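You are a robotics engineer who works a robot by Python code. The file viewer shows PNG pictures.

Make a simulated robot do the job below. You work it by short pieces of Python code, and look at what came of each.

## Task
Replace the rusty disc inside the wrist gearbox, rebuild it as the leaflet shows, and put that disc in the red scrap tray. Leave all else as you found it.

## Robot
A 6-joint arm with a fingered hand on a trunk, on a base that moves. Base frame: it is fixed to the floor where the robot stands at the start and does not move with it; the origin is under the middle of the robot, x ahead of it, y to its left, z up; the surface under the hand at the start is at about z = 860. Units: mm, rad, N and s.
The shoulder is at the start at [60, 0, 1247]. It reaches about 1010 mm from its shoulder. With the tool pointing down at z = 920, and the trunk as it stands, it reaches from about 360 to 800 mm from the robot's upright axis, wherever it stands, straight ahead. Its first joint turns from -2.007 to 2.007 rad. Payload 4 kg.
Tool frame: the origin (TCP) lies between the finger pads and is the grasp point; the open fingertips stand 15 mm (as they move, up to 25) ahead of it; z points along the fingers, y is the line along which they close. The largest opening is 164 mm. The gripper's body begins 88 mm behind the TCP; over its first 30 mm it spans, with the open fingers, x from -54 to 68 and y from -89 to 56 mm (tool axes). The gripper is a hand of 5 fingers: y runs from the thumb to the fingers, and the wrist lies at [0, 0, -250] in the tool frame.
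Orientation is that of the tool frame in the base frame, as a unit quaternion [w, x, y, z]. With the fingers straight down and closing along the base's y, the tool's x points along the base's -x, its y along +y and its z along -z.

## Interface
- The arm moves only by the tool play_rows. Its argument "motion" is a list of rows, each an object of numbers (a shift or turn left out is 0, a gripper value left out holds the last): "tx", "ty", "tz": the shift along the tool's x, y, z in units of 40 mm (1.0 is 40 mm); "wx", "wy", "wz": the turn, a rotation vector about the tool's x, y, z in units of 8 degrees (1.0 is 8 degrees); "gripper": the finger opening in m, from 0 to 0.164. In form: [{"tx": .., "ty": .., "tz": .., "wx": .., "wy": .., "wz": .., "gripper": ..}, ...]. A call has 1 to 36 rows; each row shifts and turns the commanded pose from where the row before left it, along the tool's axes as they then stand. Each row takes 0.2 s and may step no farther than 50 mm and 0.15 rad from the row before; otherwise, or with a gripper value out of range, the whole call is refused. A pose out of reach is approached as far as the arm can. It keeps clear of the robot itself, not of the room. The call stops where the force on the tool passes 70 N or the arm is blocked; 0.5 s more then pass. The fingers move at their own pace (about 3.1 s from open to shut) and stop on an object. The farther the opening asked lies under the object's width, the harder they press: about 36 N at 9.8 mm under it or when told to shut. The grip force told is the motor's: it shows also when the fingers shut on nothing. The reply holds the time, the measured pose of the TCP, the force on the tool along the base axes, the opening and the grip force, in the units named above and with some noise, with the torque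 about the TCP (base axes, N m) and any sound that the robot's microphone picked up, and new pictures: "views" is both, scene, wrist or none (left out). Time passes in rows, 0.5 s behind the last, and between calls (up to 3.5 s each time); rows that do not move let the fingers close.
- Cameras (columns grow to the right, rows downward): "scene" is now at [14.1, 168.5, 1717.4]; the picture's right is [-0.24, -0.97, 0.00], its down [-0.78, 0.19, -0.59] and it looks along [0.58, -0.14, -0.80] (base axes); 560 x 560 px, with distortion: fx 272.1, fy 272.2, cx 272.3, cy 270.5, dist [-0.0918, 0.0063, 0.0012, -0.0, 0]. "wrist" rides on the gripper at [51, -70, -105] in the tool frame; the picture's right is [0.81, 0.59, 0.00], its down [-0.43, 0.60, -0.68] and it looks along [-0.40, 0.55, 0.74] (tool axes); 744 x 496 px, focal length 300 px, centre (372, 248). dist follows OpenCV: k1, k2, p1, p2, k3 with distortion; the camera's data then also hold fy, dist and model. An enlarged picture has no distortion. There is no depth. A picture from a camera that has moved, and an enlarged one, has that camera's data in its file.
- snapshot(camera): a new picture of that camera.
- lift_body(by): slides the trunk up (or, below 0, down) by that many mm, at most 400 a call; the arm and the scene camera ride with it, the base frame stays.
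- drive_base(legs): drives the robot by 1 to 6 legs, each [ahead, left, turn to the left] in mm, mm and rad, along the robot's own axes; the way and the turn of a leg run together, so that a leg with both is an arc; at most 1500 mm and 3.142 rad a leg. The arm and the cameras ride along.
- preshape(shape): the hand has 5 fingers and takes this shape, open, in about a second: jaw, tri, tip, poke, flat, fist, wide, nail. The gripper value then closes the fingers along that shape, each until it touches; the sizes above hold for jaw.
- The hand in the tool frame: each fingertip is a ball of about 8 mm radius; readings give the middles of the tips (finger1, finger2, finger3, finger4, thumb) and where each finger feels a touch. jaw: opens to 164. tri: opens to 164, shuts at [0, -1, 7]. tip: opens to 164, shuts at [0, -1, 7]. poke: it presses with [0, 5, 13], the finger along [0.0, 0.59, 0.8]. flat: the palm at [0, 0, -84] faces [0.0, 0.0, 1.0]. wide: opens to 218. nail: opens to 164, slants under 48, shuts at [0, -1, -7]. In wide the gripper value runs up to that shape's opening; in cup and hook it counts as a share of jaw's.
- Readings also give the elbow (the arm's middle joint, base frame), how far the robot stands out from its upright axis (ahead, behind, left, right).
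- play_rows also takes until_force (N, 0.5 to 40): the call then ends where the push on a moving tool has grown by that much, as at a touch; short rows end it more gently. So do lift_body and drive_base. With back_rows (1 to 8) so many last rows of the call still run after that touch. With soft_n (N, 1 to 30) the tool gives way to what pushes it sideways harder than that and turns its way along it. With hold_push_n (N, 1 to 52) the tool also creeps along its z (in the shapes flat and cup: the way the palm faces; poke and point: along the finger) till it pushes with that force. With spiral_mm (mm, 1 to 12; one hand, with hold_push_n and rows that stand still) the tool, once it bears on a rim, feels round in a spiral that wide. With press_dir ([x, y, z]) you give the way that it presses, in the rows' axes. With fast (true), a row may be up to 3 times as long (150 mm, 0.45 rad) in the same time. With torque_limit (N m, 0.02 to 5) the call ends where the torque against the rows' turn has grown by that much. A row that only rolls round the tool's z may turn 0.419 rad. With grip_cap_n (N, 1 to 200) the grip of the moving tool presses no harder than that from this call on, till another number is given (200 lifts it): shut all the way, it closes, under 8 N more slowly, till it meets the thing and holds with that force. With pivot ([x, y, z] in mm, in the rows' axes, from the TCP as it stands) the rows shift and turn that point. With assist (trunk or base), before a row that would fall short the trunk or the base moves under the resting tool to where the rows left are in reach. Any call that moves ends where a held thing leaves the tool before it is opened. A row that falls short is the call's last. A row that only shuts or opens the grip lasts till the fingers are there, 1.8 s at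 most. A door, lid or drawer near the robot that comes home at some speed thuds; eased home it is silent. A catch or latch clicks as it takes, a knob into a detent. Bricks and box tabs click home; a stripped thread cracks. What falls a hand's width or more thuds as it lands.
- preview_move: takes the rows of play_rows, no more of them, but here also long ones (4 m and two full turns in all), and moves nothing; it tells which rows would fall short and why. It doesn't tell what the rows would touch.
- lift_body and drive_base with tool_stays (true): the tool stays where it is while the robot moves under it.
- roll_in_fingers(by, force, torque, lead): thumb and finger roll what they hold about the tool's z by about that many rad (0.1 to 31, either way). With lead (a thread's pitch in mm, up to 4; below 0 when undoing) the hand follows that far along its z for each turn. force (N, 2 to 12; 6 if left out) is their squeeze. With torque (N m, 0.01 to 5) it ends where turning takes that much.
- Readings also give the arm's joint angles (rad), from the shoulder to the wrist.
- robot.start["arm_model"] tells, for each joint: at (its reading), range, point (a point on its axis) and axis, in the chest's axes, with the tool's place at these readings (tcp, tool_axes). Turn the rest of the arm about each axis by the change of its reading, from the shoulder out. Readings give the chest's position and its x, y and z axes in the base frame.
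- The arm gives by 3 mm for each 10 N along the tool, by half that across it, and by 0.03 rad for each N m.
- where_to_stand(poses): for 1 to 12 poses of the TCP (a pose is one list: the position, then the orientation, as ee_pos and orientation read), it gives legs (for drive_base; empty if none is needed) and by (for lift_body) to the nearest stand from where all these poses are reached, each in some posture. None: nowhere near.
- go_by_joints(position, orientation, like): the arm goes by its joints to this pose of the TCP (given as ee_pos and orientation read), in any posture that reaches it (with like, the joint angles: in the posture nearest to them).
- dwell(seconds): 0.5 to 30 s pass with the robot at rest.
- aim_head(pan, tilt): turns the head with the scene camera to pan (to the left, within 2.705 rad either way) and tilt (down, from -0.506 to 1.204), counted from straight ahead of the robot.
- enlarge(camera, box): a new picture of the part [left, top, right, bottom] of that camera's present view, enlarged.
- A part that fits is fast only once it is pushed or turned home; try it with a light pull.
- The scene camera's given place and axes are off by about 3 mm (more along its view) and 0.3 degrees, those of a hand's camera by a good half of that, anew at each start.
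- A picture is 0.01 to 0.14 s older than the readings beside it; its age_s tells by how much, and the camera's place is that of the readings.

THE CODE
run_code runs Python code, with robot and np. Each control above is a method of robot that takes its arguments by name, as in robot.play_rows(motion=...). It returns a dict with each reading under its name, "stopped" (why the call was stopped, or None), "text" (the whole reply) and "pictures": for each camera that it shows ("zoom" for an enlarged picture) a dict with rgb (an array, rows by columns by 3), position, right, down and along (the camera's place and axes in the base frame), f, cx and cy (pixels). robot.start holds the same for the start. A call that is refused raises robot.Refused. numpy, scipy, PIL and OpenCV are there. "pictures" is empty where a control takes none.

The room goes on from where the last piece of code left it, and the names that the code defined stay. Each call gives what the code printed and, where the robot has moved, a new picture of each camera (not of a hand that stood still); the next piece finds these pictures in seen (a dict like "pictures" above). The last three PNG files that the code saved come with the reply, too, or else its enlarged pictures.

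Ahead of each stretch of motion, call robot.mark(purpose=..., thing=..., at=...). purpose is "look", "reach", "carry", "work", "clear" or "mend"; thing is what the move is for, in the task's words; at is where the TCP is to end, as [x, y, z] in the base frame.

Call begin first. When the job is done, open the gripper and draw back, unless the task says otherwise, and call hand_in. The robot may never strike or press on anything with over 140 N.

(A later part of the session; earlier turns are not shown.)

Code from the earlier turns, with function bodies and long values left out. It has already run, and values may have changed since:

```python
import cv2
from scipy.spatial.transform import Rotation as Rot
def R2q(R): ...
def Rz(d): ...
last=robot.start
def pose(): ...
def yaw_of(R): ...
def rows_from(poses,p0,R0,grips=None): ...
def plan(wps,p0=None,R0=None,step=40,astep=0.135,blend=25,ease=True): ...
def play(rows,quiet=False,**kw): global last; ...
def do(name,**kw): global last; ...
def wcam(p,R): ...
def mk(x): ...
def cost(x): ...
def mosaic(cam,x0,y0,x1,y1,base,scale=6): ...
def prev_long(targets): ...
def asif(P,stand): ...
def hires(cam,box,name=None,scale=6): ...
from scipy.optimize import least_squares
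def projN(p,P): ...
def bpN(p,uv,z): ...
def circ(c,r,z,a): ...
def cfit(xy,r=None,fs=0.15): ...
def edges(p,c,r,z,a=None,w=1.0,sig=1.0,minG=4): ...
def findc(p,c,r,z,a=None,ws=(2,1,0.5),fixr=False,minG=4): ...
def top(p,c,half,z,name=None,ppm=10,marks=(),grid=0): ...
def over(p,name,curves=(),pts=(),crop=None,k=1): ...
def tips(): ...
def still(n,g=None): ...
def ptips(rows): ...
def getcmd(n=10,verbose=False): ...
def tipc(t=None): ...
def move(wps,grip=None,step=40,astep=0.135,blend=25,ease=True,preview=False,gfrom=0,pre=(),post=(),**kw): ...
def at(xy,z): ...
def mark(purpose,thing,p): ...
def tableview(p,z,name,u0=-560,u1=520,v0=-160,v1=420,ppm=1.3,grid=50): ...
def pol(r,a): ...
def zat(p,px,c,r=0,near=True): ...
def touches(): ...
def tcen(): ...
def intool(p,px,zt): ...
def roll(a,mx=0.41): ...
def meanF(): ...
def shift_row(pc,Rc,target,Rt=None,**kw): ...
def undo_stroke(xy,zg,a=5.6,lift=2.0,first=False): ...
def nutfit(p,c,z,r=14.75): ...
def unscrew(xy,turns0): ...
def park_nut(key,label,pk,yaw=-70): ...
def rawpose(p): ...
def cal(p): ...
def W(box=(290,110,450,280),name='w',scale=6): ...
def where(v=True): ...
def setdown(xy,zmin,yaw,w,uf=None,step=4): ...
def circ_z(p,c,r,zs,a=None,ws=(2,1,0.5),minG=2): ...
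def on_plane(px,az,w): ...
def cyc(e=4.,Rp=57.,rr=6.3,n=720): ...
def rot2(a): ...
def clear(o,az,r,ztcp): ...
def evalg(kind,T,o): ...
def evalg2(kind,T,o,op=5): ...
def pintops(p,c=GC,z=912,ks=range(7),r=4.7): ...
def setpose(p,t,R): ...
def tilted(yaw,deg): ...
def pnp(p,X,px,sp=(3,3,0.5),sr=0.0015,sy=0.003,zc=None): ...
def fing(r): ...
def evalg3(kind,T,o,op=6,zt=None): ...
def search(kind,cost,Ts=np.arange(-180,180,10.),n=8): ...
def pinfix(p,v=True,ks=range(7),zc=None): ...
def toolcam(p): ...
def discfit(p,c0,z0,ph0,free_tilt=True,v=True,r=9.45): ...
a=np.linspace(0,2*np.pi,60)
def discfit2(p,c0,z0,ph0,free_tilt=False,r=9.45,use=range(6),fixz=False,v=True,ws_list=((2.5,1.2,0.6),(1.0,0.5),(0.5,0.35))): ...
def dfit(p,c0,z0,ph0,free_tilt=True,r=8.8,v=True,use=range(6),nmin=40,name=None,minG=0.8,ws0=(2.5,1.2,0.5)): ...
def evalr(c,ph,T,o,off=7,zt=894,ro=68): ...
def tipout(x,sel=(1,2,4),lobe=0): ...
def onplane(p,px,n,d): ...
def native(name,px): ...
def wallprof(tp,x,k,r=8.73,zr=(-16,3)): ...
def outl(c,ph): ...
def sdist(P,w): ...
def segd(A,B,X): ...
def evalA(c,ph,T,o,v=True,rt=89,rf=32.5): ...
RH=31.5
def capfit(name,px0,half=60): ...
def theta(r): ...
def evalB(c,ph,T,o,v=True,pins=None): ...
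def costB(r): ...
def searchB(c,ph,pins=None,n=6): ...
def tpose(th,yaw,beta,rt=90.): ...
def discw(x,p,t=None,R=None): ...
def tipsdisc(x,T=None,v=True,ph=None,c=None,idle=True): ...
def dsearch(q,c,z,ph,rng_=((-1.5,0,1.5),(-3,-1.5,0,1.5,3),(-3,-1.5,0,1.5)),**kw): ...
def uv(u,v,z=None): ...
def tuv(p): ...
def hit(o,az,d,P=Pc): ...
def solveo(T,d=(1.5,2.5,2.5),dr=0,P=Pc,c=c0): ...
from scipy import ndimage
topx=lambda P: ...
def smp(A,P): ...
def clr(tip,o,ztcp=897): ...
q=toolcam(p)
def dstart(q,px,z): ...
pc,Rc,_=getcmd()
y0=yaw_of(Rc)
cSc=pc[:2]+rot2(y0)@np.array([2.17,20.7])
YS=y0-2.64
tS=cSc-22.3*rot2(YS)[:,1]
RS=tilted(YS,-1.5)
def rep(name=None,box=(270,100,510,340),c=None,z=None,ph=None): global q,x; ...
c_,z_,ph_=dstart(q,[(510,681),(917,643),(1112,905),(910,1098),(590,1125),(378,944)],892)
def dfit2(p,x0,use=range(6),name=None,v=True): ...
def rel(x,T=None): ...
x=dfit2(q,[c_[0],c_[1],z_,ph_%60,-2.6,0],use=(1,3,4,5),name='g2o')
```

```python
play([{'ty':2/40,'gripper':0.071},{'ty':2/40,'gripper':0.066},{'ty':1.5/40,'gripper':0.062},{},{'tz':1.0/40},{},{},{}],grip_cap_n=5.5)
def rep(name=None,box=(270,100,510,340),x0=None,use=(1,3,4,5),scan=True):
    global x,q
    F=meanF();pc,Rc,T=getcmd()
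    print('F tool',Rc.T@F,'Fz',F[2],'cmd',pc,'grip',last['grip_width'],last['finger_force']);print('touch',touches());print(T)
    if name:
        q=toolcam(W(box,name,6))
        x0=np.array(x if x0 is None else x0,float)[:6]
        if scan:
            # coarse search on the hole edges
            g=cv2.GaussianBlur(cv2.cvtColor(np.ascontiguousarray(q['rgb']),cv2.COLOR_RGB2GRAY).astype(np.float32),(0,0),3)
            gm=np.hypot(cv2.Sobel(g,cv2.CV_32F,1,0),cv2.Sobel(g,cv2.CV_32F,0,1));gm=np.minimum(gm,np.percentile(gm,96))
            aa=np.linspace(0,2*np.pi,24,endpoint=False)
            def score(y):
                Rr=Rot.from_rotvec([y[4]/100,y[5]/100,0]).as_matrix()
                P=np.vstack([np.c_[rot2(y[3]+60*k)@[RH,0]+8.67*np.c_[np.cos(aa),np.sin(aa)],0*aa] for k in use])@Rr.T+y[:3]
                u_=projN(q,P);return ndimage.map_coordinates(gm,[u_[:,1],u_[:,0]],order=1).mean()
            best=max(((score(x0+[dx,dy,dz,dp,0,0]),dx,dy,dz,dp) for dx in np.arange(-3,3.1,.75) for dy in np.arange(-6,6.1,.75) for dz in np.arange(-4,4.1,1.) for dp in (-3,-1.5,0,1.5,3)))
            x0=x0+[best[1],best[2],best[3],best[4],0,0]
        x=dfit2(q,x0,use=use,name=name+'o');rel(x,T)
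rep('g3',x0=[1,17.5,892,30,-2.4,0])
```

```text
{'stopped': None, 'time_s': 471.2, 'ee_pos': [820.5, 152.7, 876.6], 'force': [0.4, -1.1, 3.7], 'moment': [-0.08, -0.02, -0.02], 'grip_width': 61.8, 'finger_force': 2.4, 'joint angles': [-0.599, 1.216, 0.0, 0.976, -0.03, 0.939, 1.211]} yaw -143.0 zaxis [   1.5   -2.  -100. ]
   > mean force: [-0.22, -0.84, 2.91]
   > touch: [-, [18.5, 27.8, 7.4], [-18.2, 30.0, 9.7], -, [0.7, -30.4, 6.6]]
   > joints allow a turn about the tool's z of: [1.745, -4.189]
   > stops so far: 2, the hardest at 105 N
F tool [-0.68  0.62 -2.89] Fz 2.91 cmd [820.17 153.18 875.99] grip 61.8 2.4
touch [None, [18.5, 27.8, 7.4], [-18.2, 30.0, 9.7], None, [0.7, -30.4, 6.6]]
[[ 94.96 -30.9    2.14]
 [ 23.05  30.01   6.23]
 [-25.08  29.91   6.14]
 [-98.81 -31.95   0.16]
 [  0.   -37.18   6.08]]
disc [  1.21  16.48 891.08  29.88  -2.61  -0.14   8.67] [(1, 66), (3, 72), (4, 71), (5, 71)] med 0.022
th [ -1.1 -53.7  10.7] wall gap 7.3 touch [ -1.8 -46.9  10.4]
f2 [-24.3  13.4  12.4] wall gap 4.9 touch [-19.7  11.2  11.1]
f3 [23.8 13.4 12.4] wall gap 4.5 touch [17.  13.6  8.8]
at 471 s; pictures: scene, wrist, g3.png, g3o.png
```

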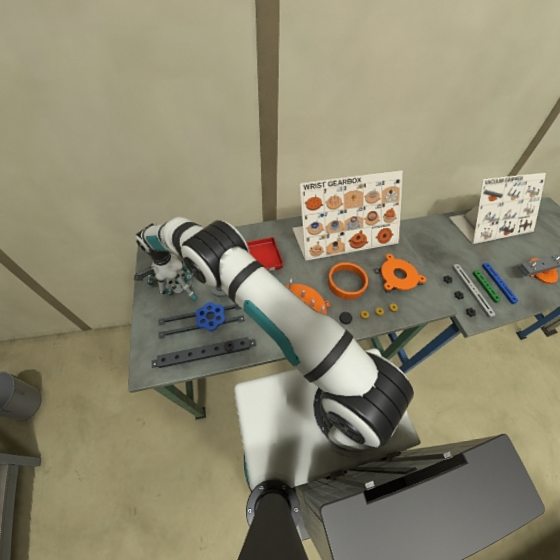

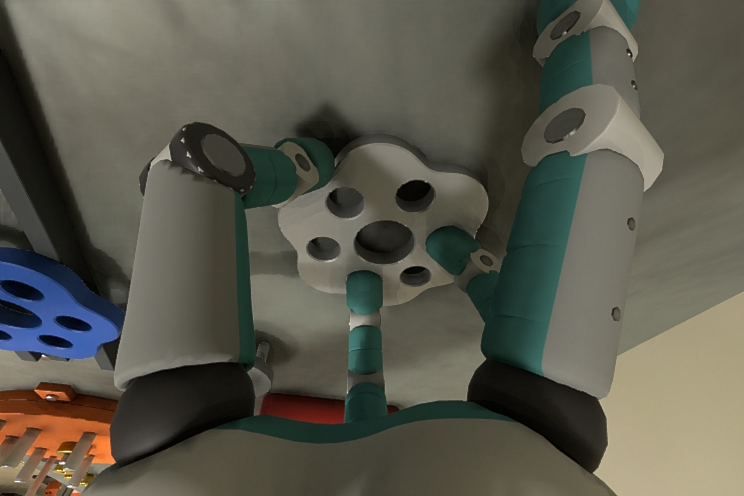

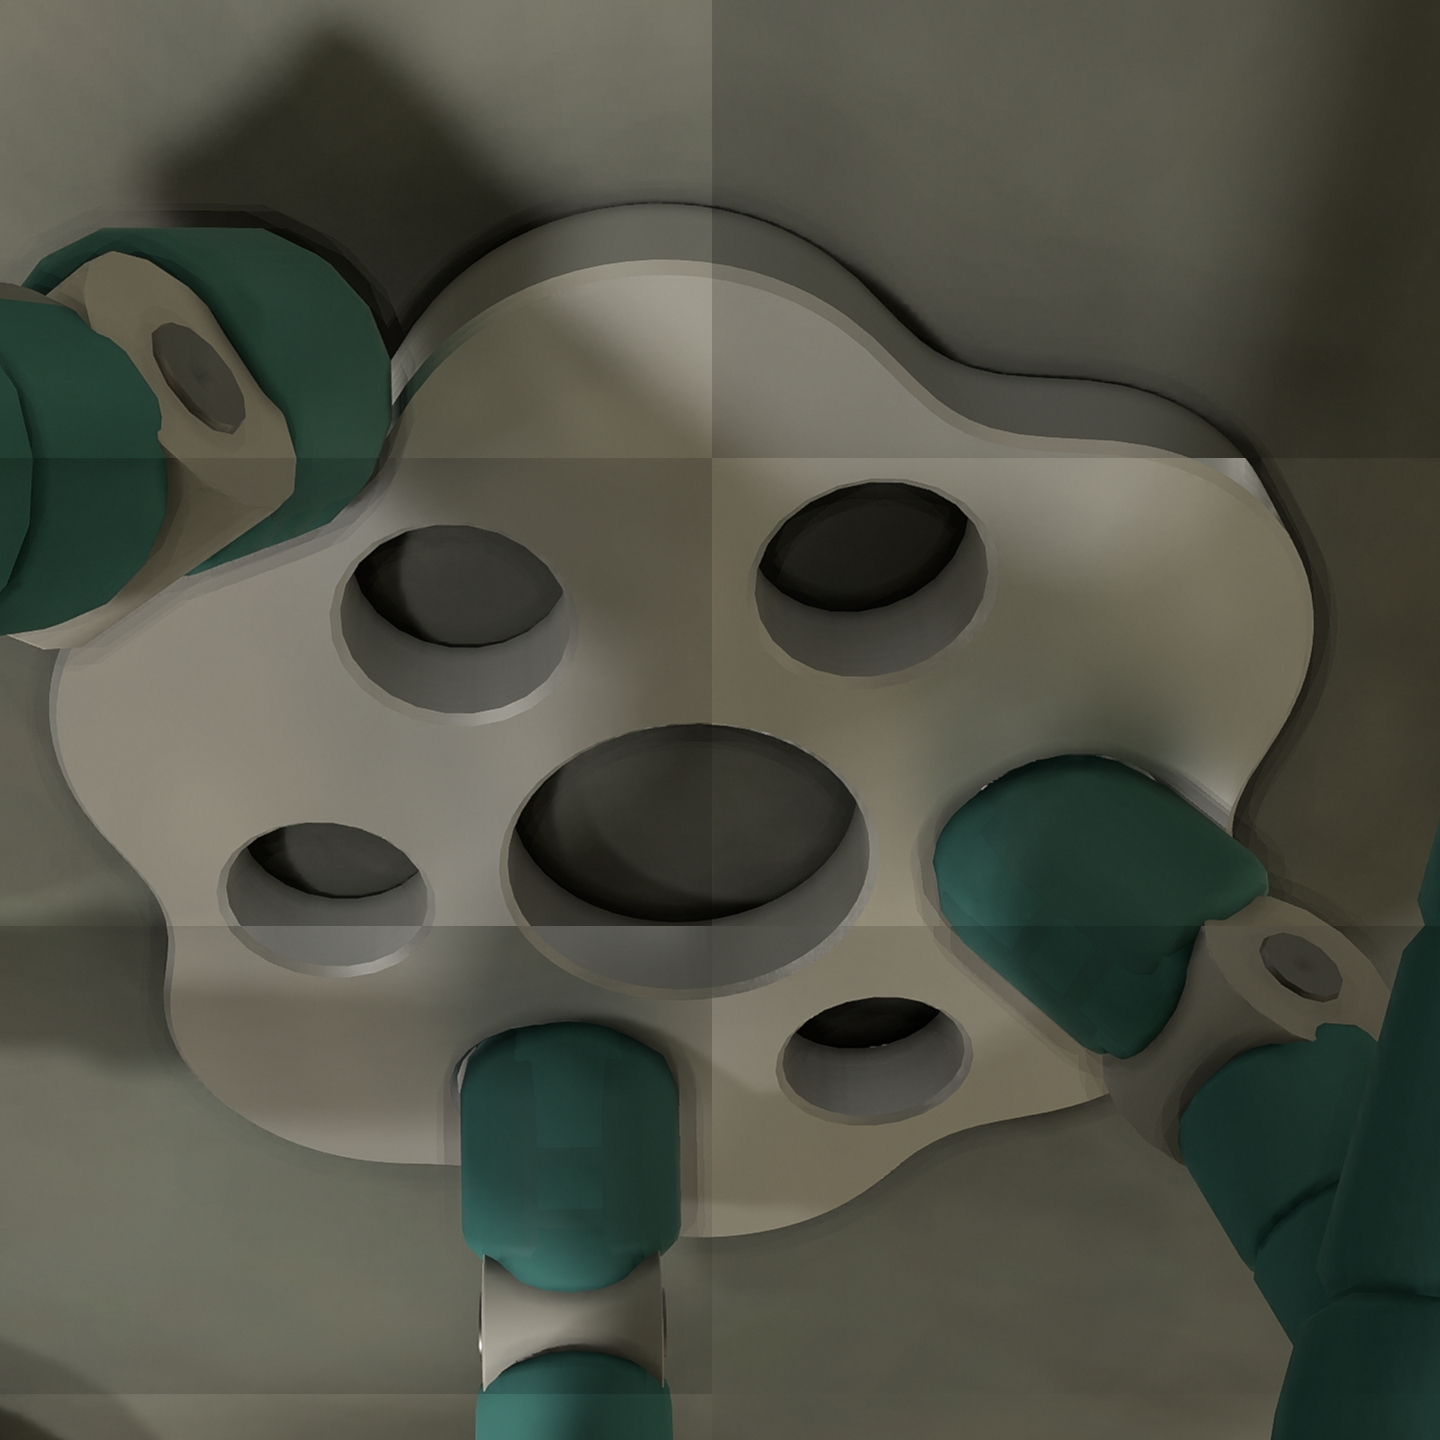

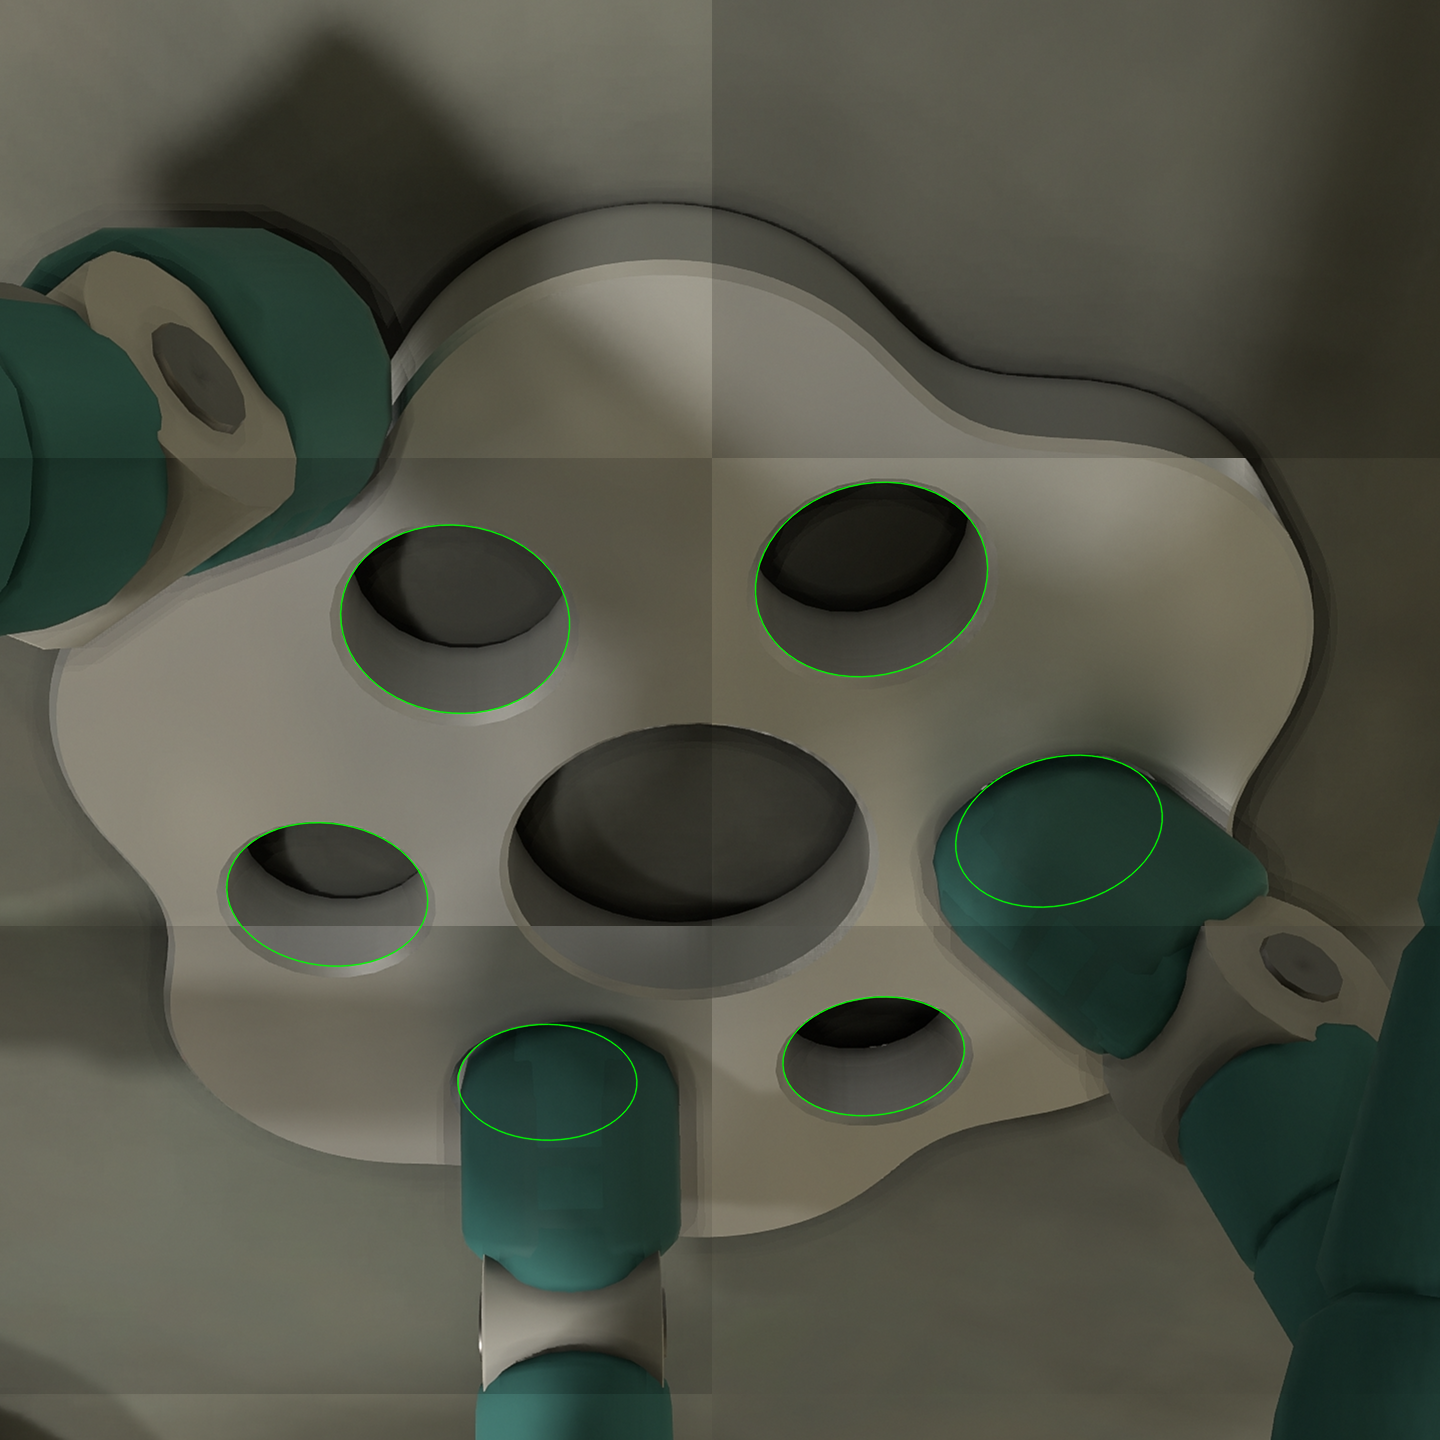

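```python
play([{'tz':1.0/40,'wx':0.25/8},{'tz':1.0/40,'wx':0.25/8},{'tz':0.8/40},{},{},{}],until_force=8)
rep('g4',x0=[1.2,16.5,892.3,30,-2.0,0])
```

```text
{'stopped': None, 'time_s': 472.9, 'ee_pos': [821.2, 154.8, 876.0], 'force': [0.2, -0.2, 6.4], 'moment': [-0.14, -0.03, -0.04], 'grip_width': 62.2, 'finger_force': 2.2, 'joint angles': [-0.597, 1.216, 0.0, 0.979, -0.021, 0.934, 1.206]} yaw -143.2 zaxis [   1.5   -1.4 -100. ]
   > mean force: [-0.22, -1.47, 5.97]
   > touch: [-, [19.3, 30.3, 6.7], [-22.5, 33.6, 6.3], -, [-1.3, -36.9, 13.3]]
   > joints allow a turn about the tool's z of: [1.745, -4.189]
   > stops so far: 2, the hardest at 105 N
F tool [-1.06  1.15 -5.95] Fz 5.97 cmd [820.13 153.1  872.88] grip 62.2 2.2
touch [None, [19.3, 30.3, 6.7], [-22.5, 33.6, 6.3], None, [-1.3, -36.9, 13.3]]
[[ 102.16  -32.76   -2.2 ]
 [  23.89   30.99    5.78]
 [ -24.87   31.08    6.88]
 [-106.96  -34.31   -5.07]
 [   0.12  -37.02    5.94]]
disc [  1.21  17.49 892.43  29.96  -2.11  -0.66   8.67] [(1, 71), (3, 72), (4, 70), (5, 72)] med 0.021
th [ -1.3 -54.5   9.8] wall gap 8.1 touch [  0.1 -54.3   2.4]
f2 [-25.1  13.4  11.5] wall gap 5.5 touch [-20.5  12.8  10.5]
f3 [23.7 13.6 10.1] wall gap 4.5 touch [21.3 16.1 10.7]
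at 473 s; pictures: scene, wrist, g4.png, g4o.png
```

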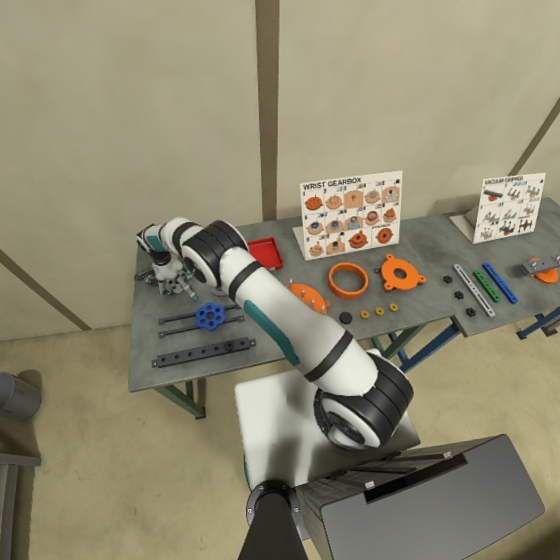

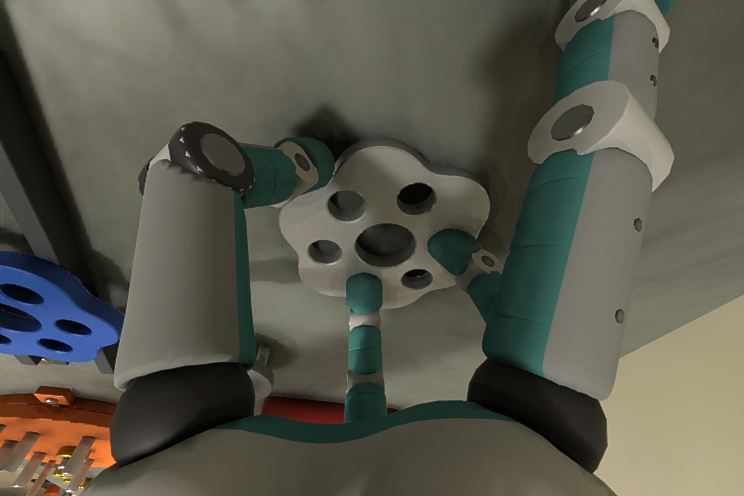

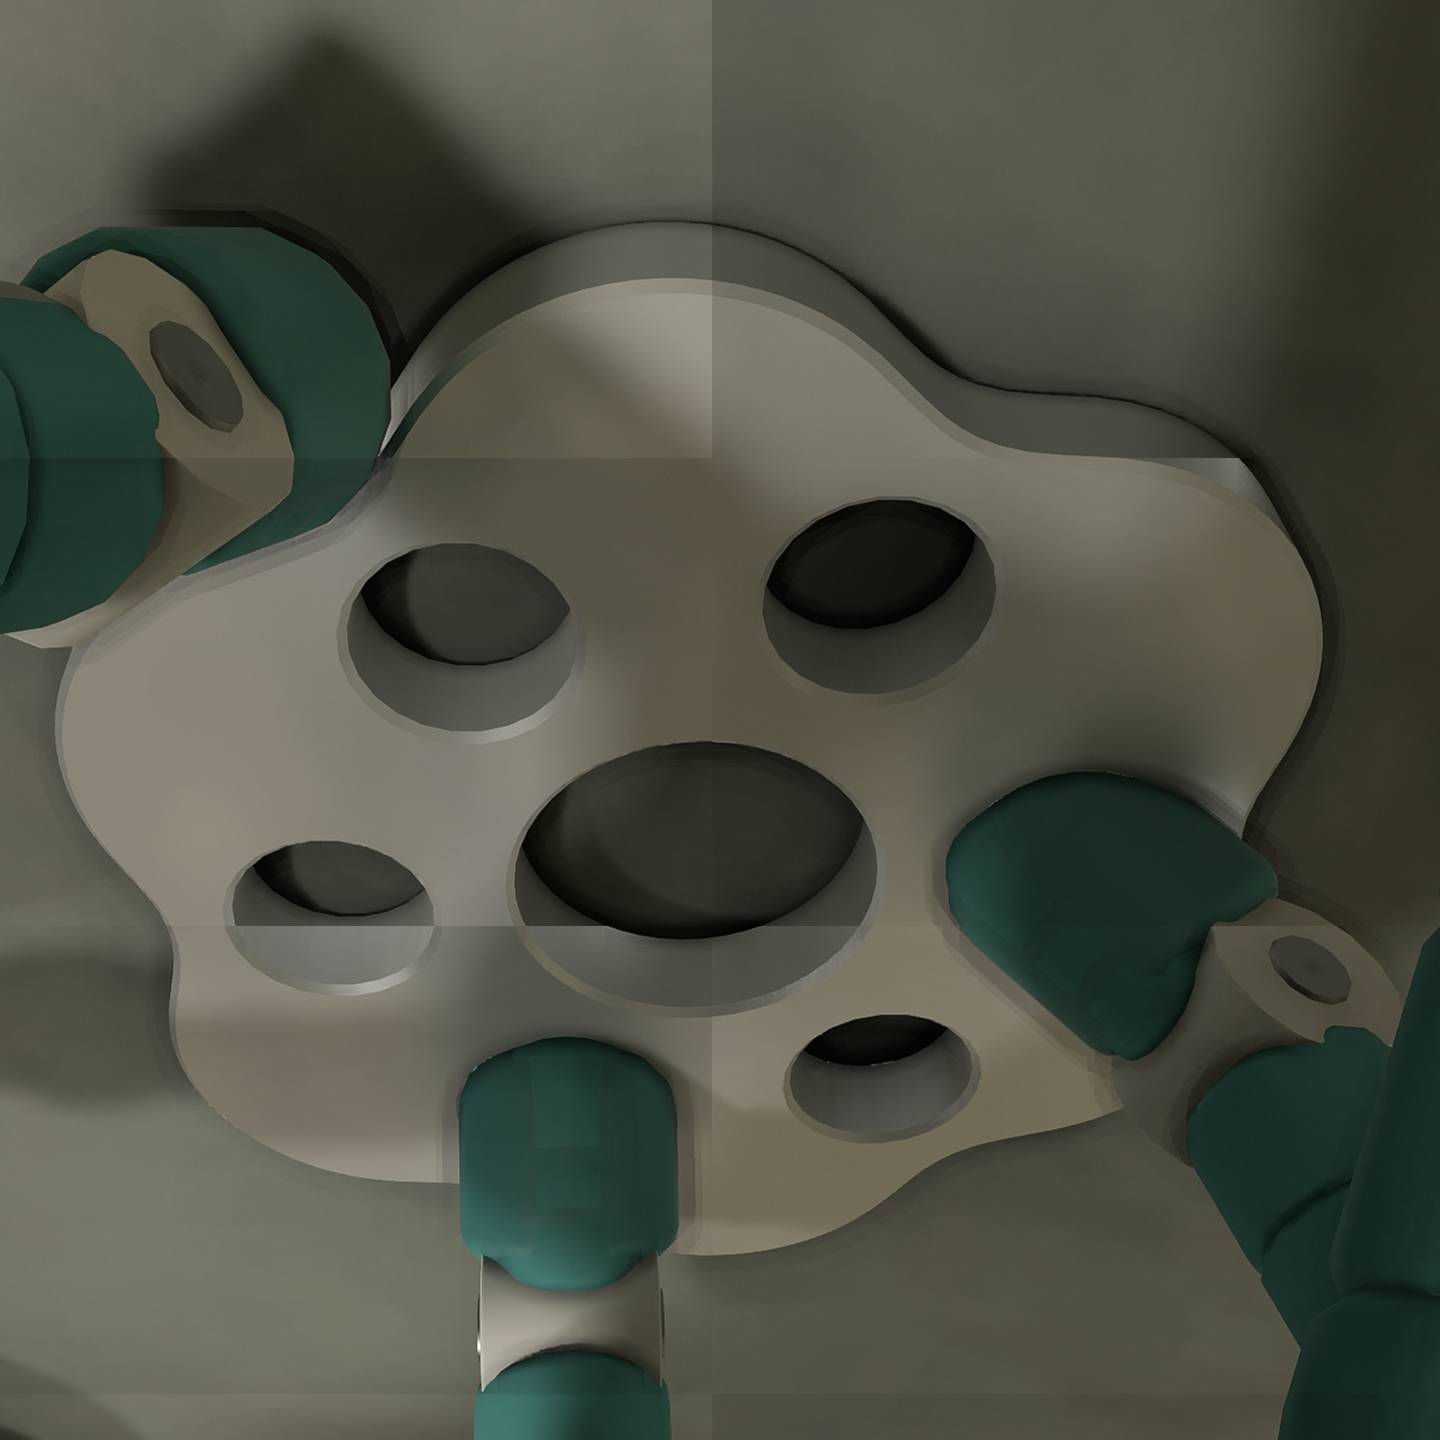

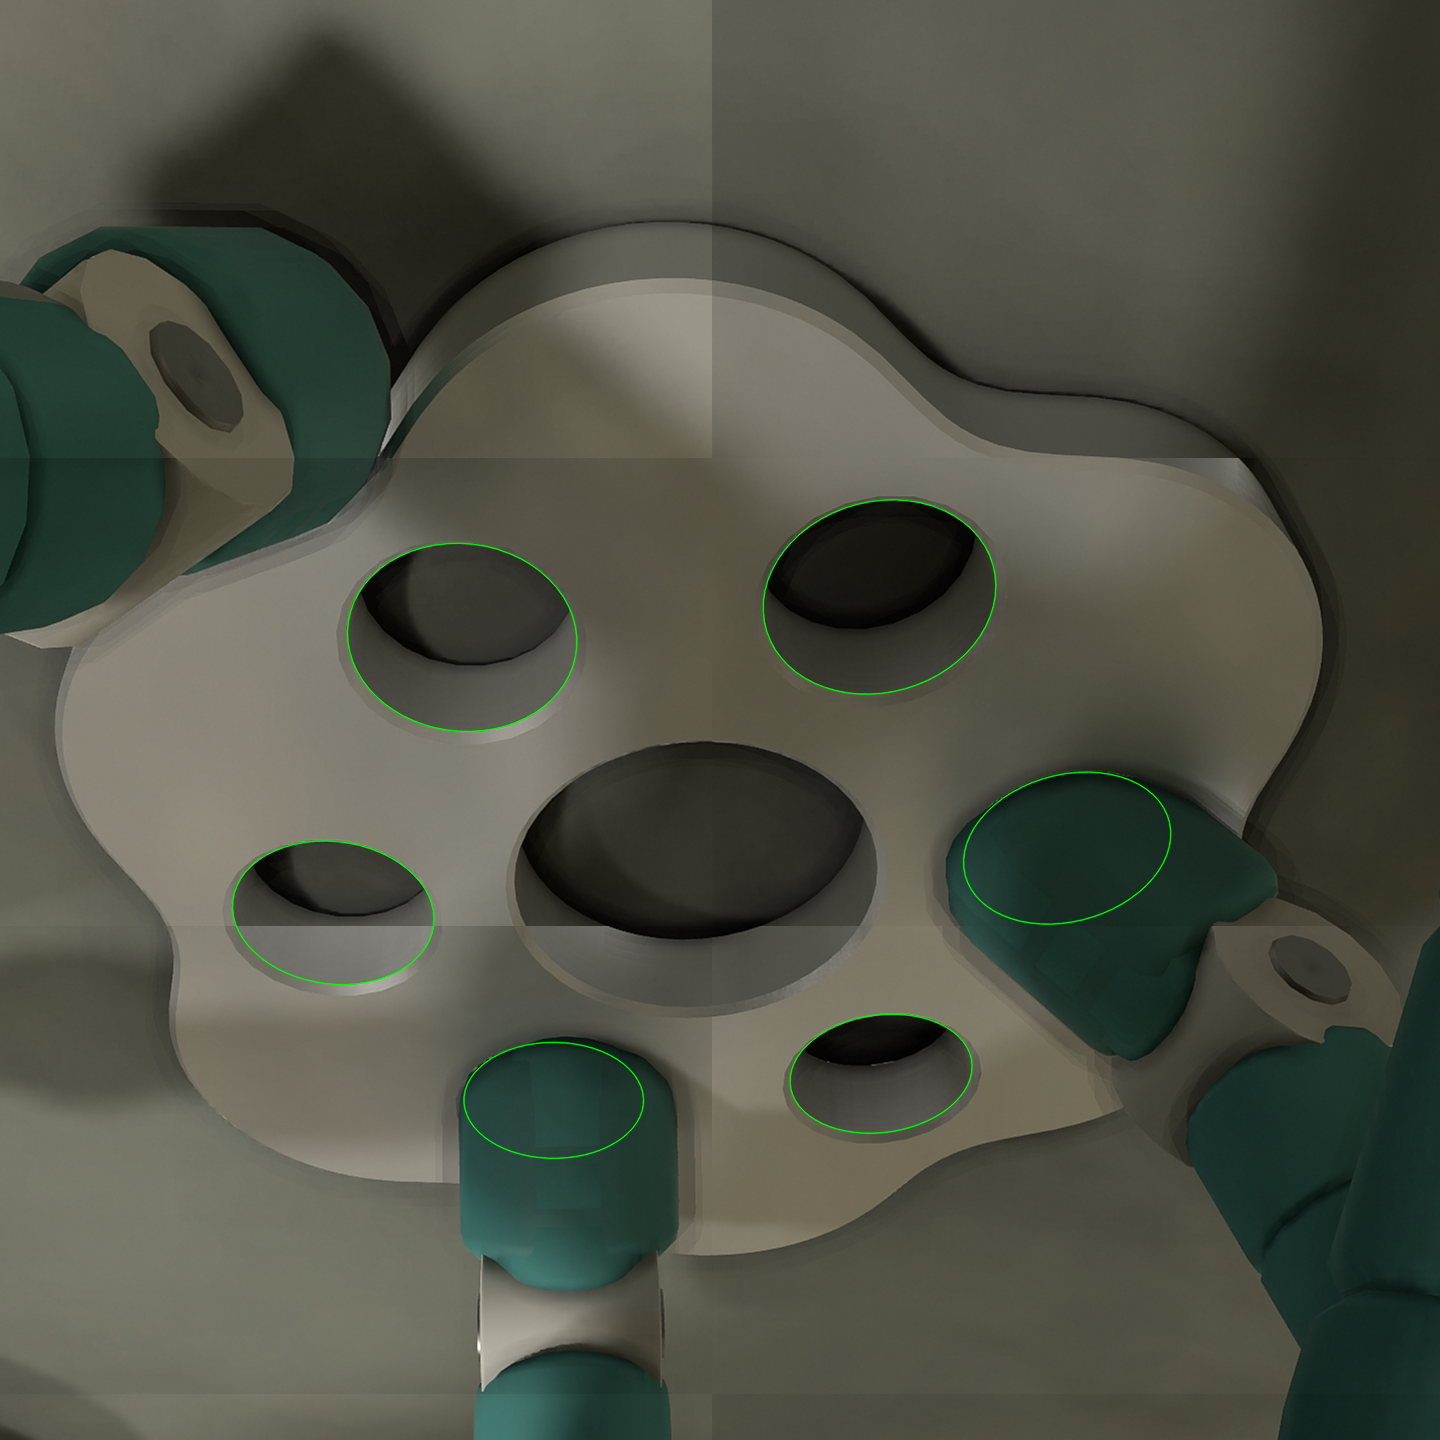

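```python
play([{'gripper':0.055},{},{},{'tz':-1.0/40},{},{},{}],grip_cap_n=5.5)
rep('g5',x0=[1.2,15,892.4,30,-2.0,-0.5])
```

```text
{'stopped': None, 'time_s': 474.4, 'ee_pos': [821.3, 154.6, 875.7], 'force': [0.4, -1.4, 5.9], 'moment': [-0.16, -0.05, -0.03], 'grip_width': 62.2, 'finger_force': 5.3, 'joint angles': [-0.597, 1.216, 0.0, 0.981, -0.023, 0.93, 1.206]} yaw -143.2 zaxis [   1.5   -1.4 -100. ]
   > mean force: [0.54, -1.46, 5.19]
   > touch: [-, [20.6, 30.0, 7.6], [-21.9, 31.6, 5.4], -, [0.1, -31.9, 7.6]]
   > joints allow a turn about the tool's z of: [1.745, -4.189]
   > stops so far: 2, the hardest at 105 N
F tool [-0.44  1.58 -5.16] Fz 5.19 cmd [820.24 153.31 873.96] grip 62.2 5.3
touch [None, [20.6, 30.0, 7.6], [-21.9, 31.6, 5.4], None, [0.1, -31.9, 7.6]]
[[ 90.93 -30.03   4.15]
 [ 23.91  29.8    5.82]
 [-25.1   30.12   5.96]
 [-96.21 -31.07   1.83]
 [ -0.17 -35.84   5.07]]
disc [  1.21  17.33 892.77  29.96  -2.13  -0.71   8.67] [(1, 71), (3, 72), (4, 70), (5, 72)] med 0.022
th [ -1.  -53.2  10.3] wall gap 6.8 touch [ -1.3 -49.2   7.9]
f2 [-25.1  12.4  11.1] wall gap 4.7 touch [-21.8  12.7   9.3]
f3 [23.9 12.8 10.6] wall gap 4.2 touch [20.7 14.2 11.3]
at 474 s; pictures: scene, wrist, g5.png, g5o.png
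```

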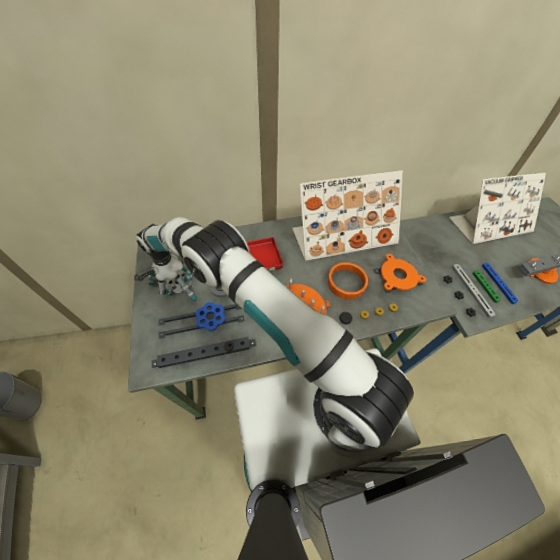

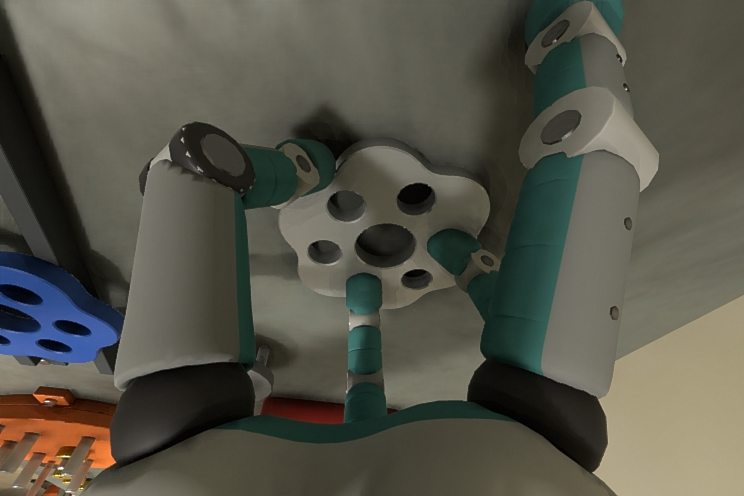

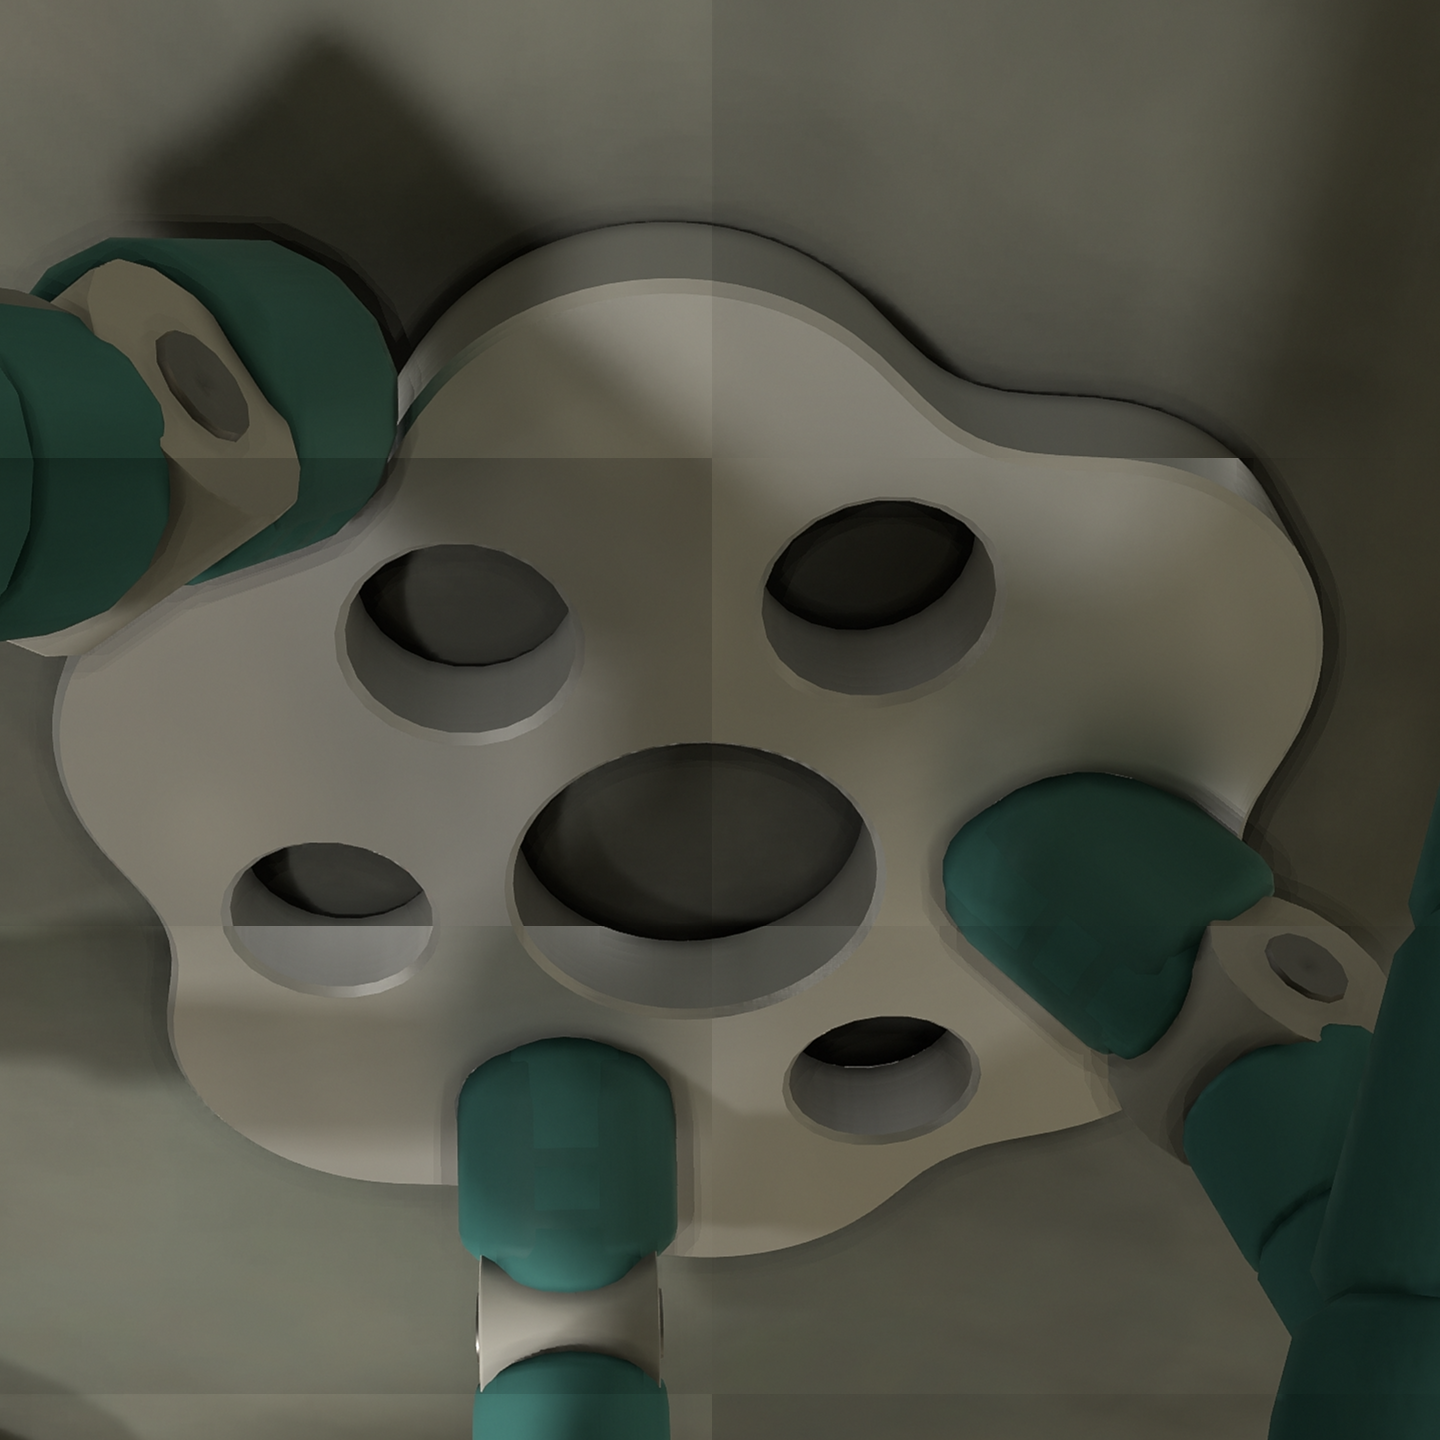

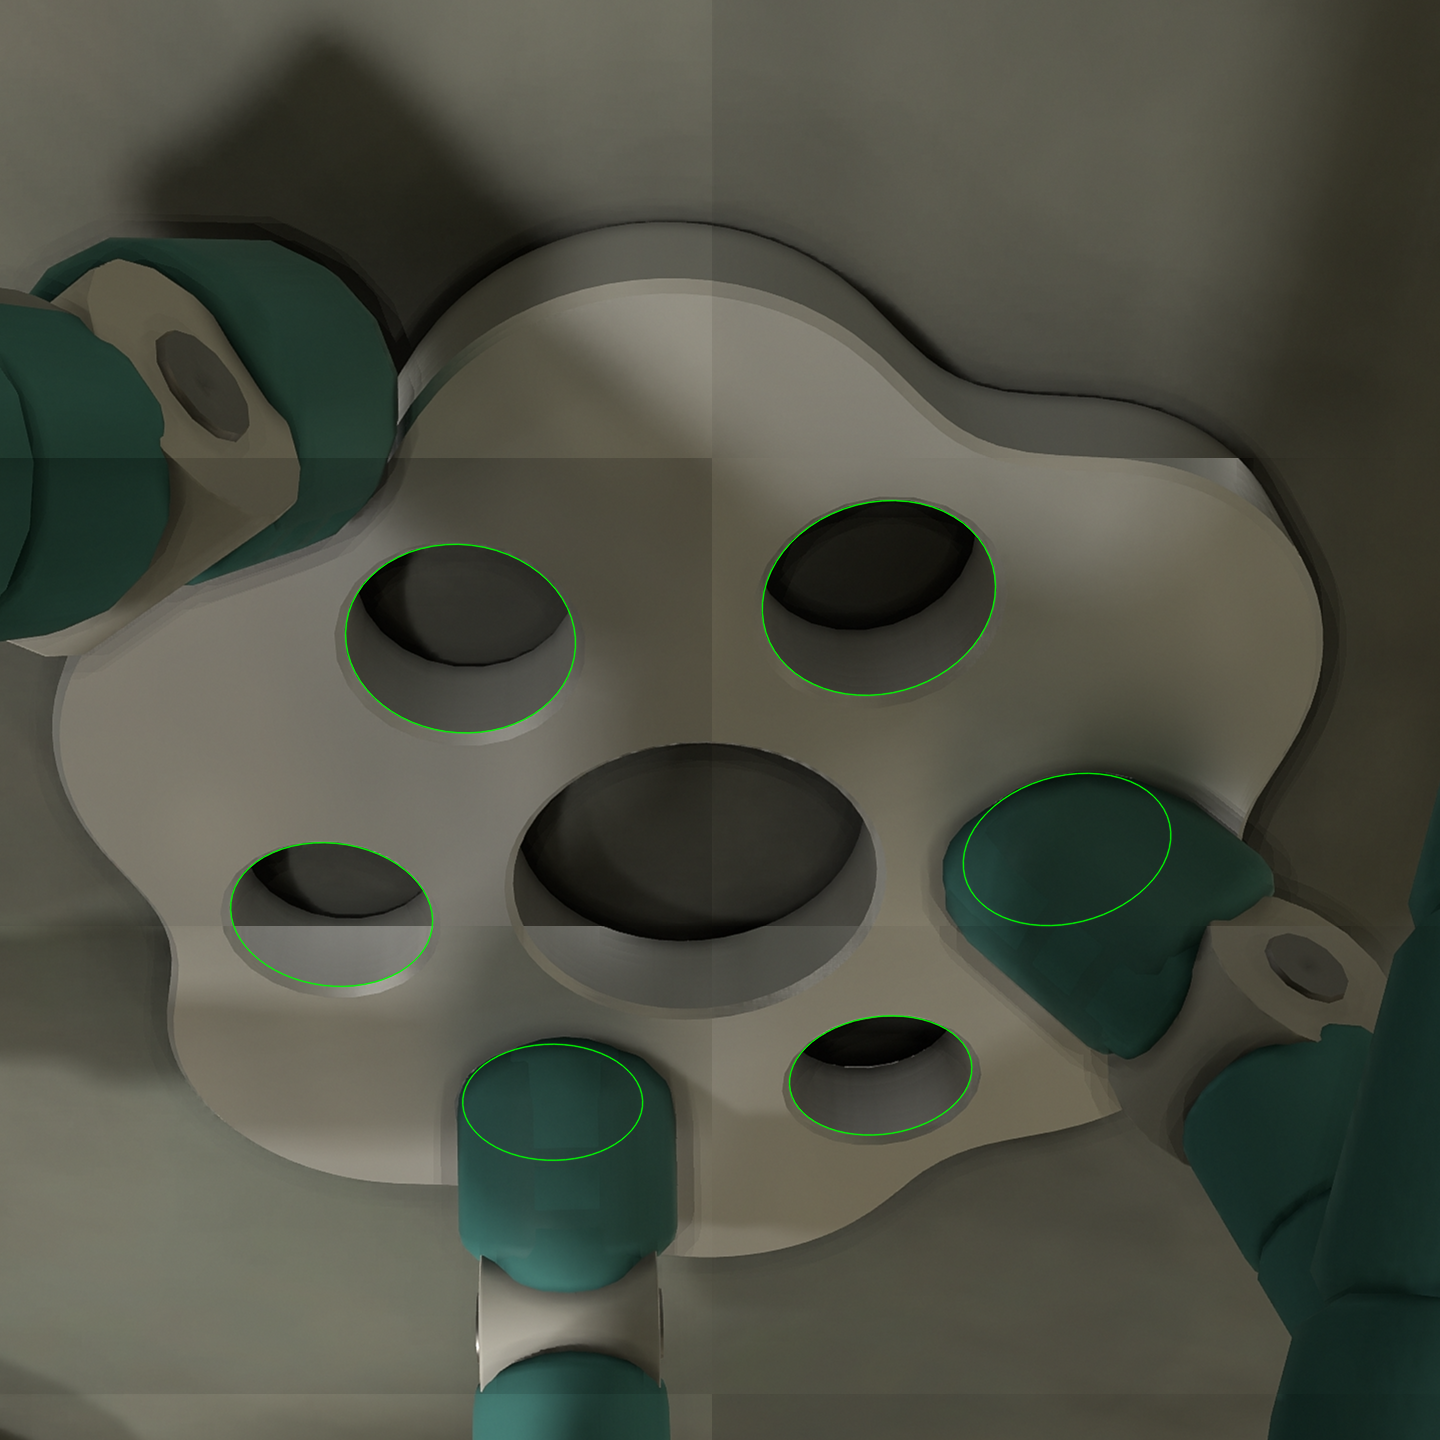

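```python
mark('carry','spare disc',at(uv(425,33),893))
play([{'tz':-2/40},{'tz':-2.5/40},{'tz':-2.5/40},{'tz':-2/40},{},{},{}])
rep('g6')
```

```text
{'stopped': None, 'time_s': 476.3, 'ee_pos': [819.1, 154.4, 882.4], 'force': [1.7, -1.7, 0.1], 'moment': [-0.03, -0.04, -0.02], 'grip_width': 57.1, 'finger_force': 5.9, 'joint angles': [-0.597, 1.201, 0.0, 0.991, -0.019, 0.939, 1.204]} yaw -143.0 zaxis [   1.1   -1.3 -100. ]
   > mean force: [0.57, -1.37, -0.22]
   > touch: [-, [17.9, 28.6, 13.5], [-19.3, 29.8, 14.5], -, -]
   > joints allow a turn about the tool's z of: [1.745, -4.189]
   > stops so far: 2, the hardest at 105 N
F tool [-0.37  1.43  0.25] Fz -0.22 cmd [820.04 153.24 882.96] grip 57.1 5.9
touch [None, [17.9, 28.6, 13.5], [-19.3, 29.8, 14.5], None, None]
[[ 91.09 -29.84   3.87]
 [ 22.05  27.16   5.86]
 [-22.97  29.05   5.93]
 [-99.8  -33.04  -0.04]
 [  0.01 -32.04   4.87]]
disc [  0.69  16.79 886.37  30.13   0.24   0.29   8.67] [(1, 42), (3, 72), (4, 61), (5, 72)] med 0.061
th [ -0.8 -48.8  18.2] wall gap 2.4 
f2 [-22.7  10.4  17. ] wall gap 1.7 touch [-18.6  11.9   9.3]
f3 [22.3 12.2 17. ] wall gap 2.6 touch [18.6 13.   8.4]
at 476 s; pictures: scene, wrist, g6.png, g6o.png
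```

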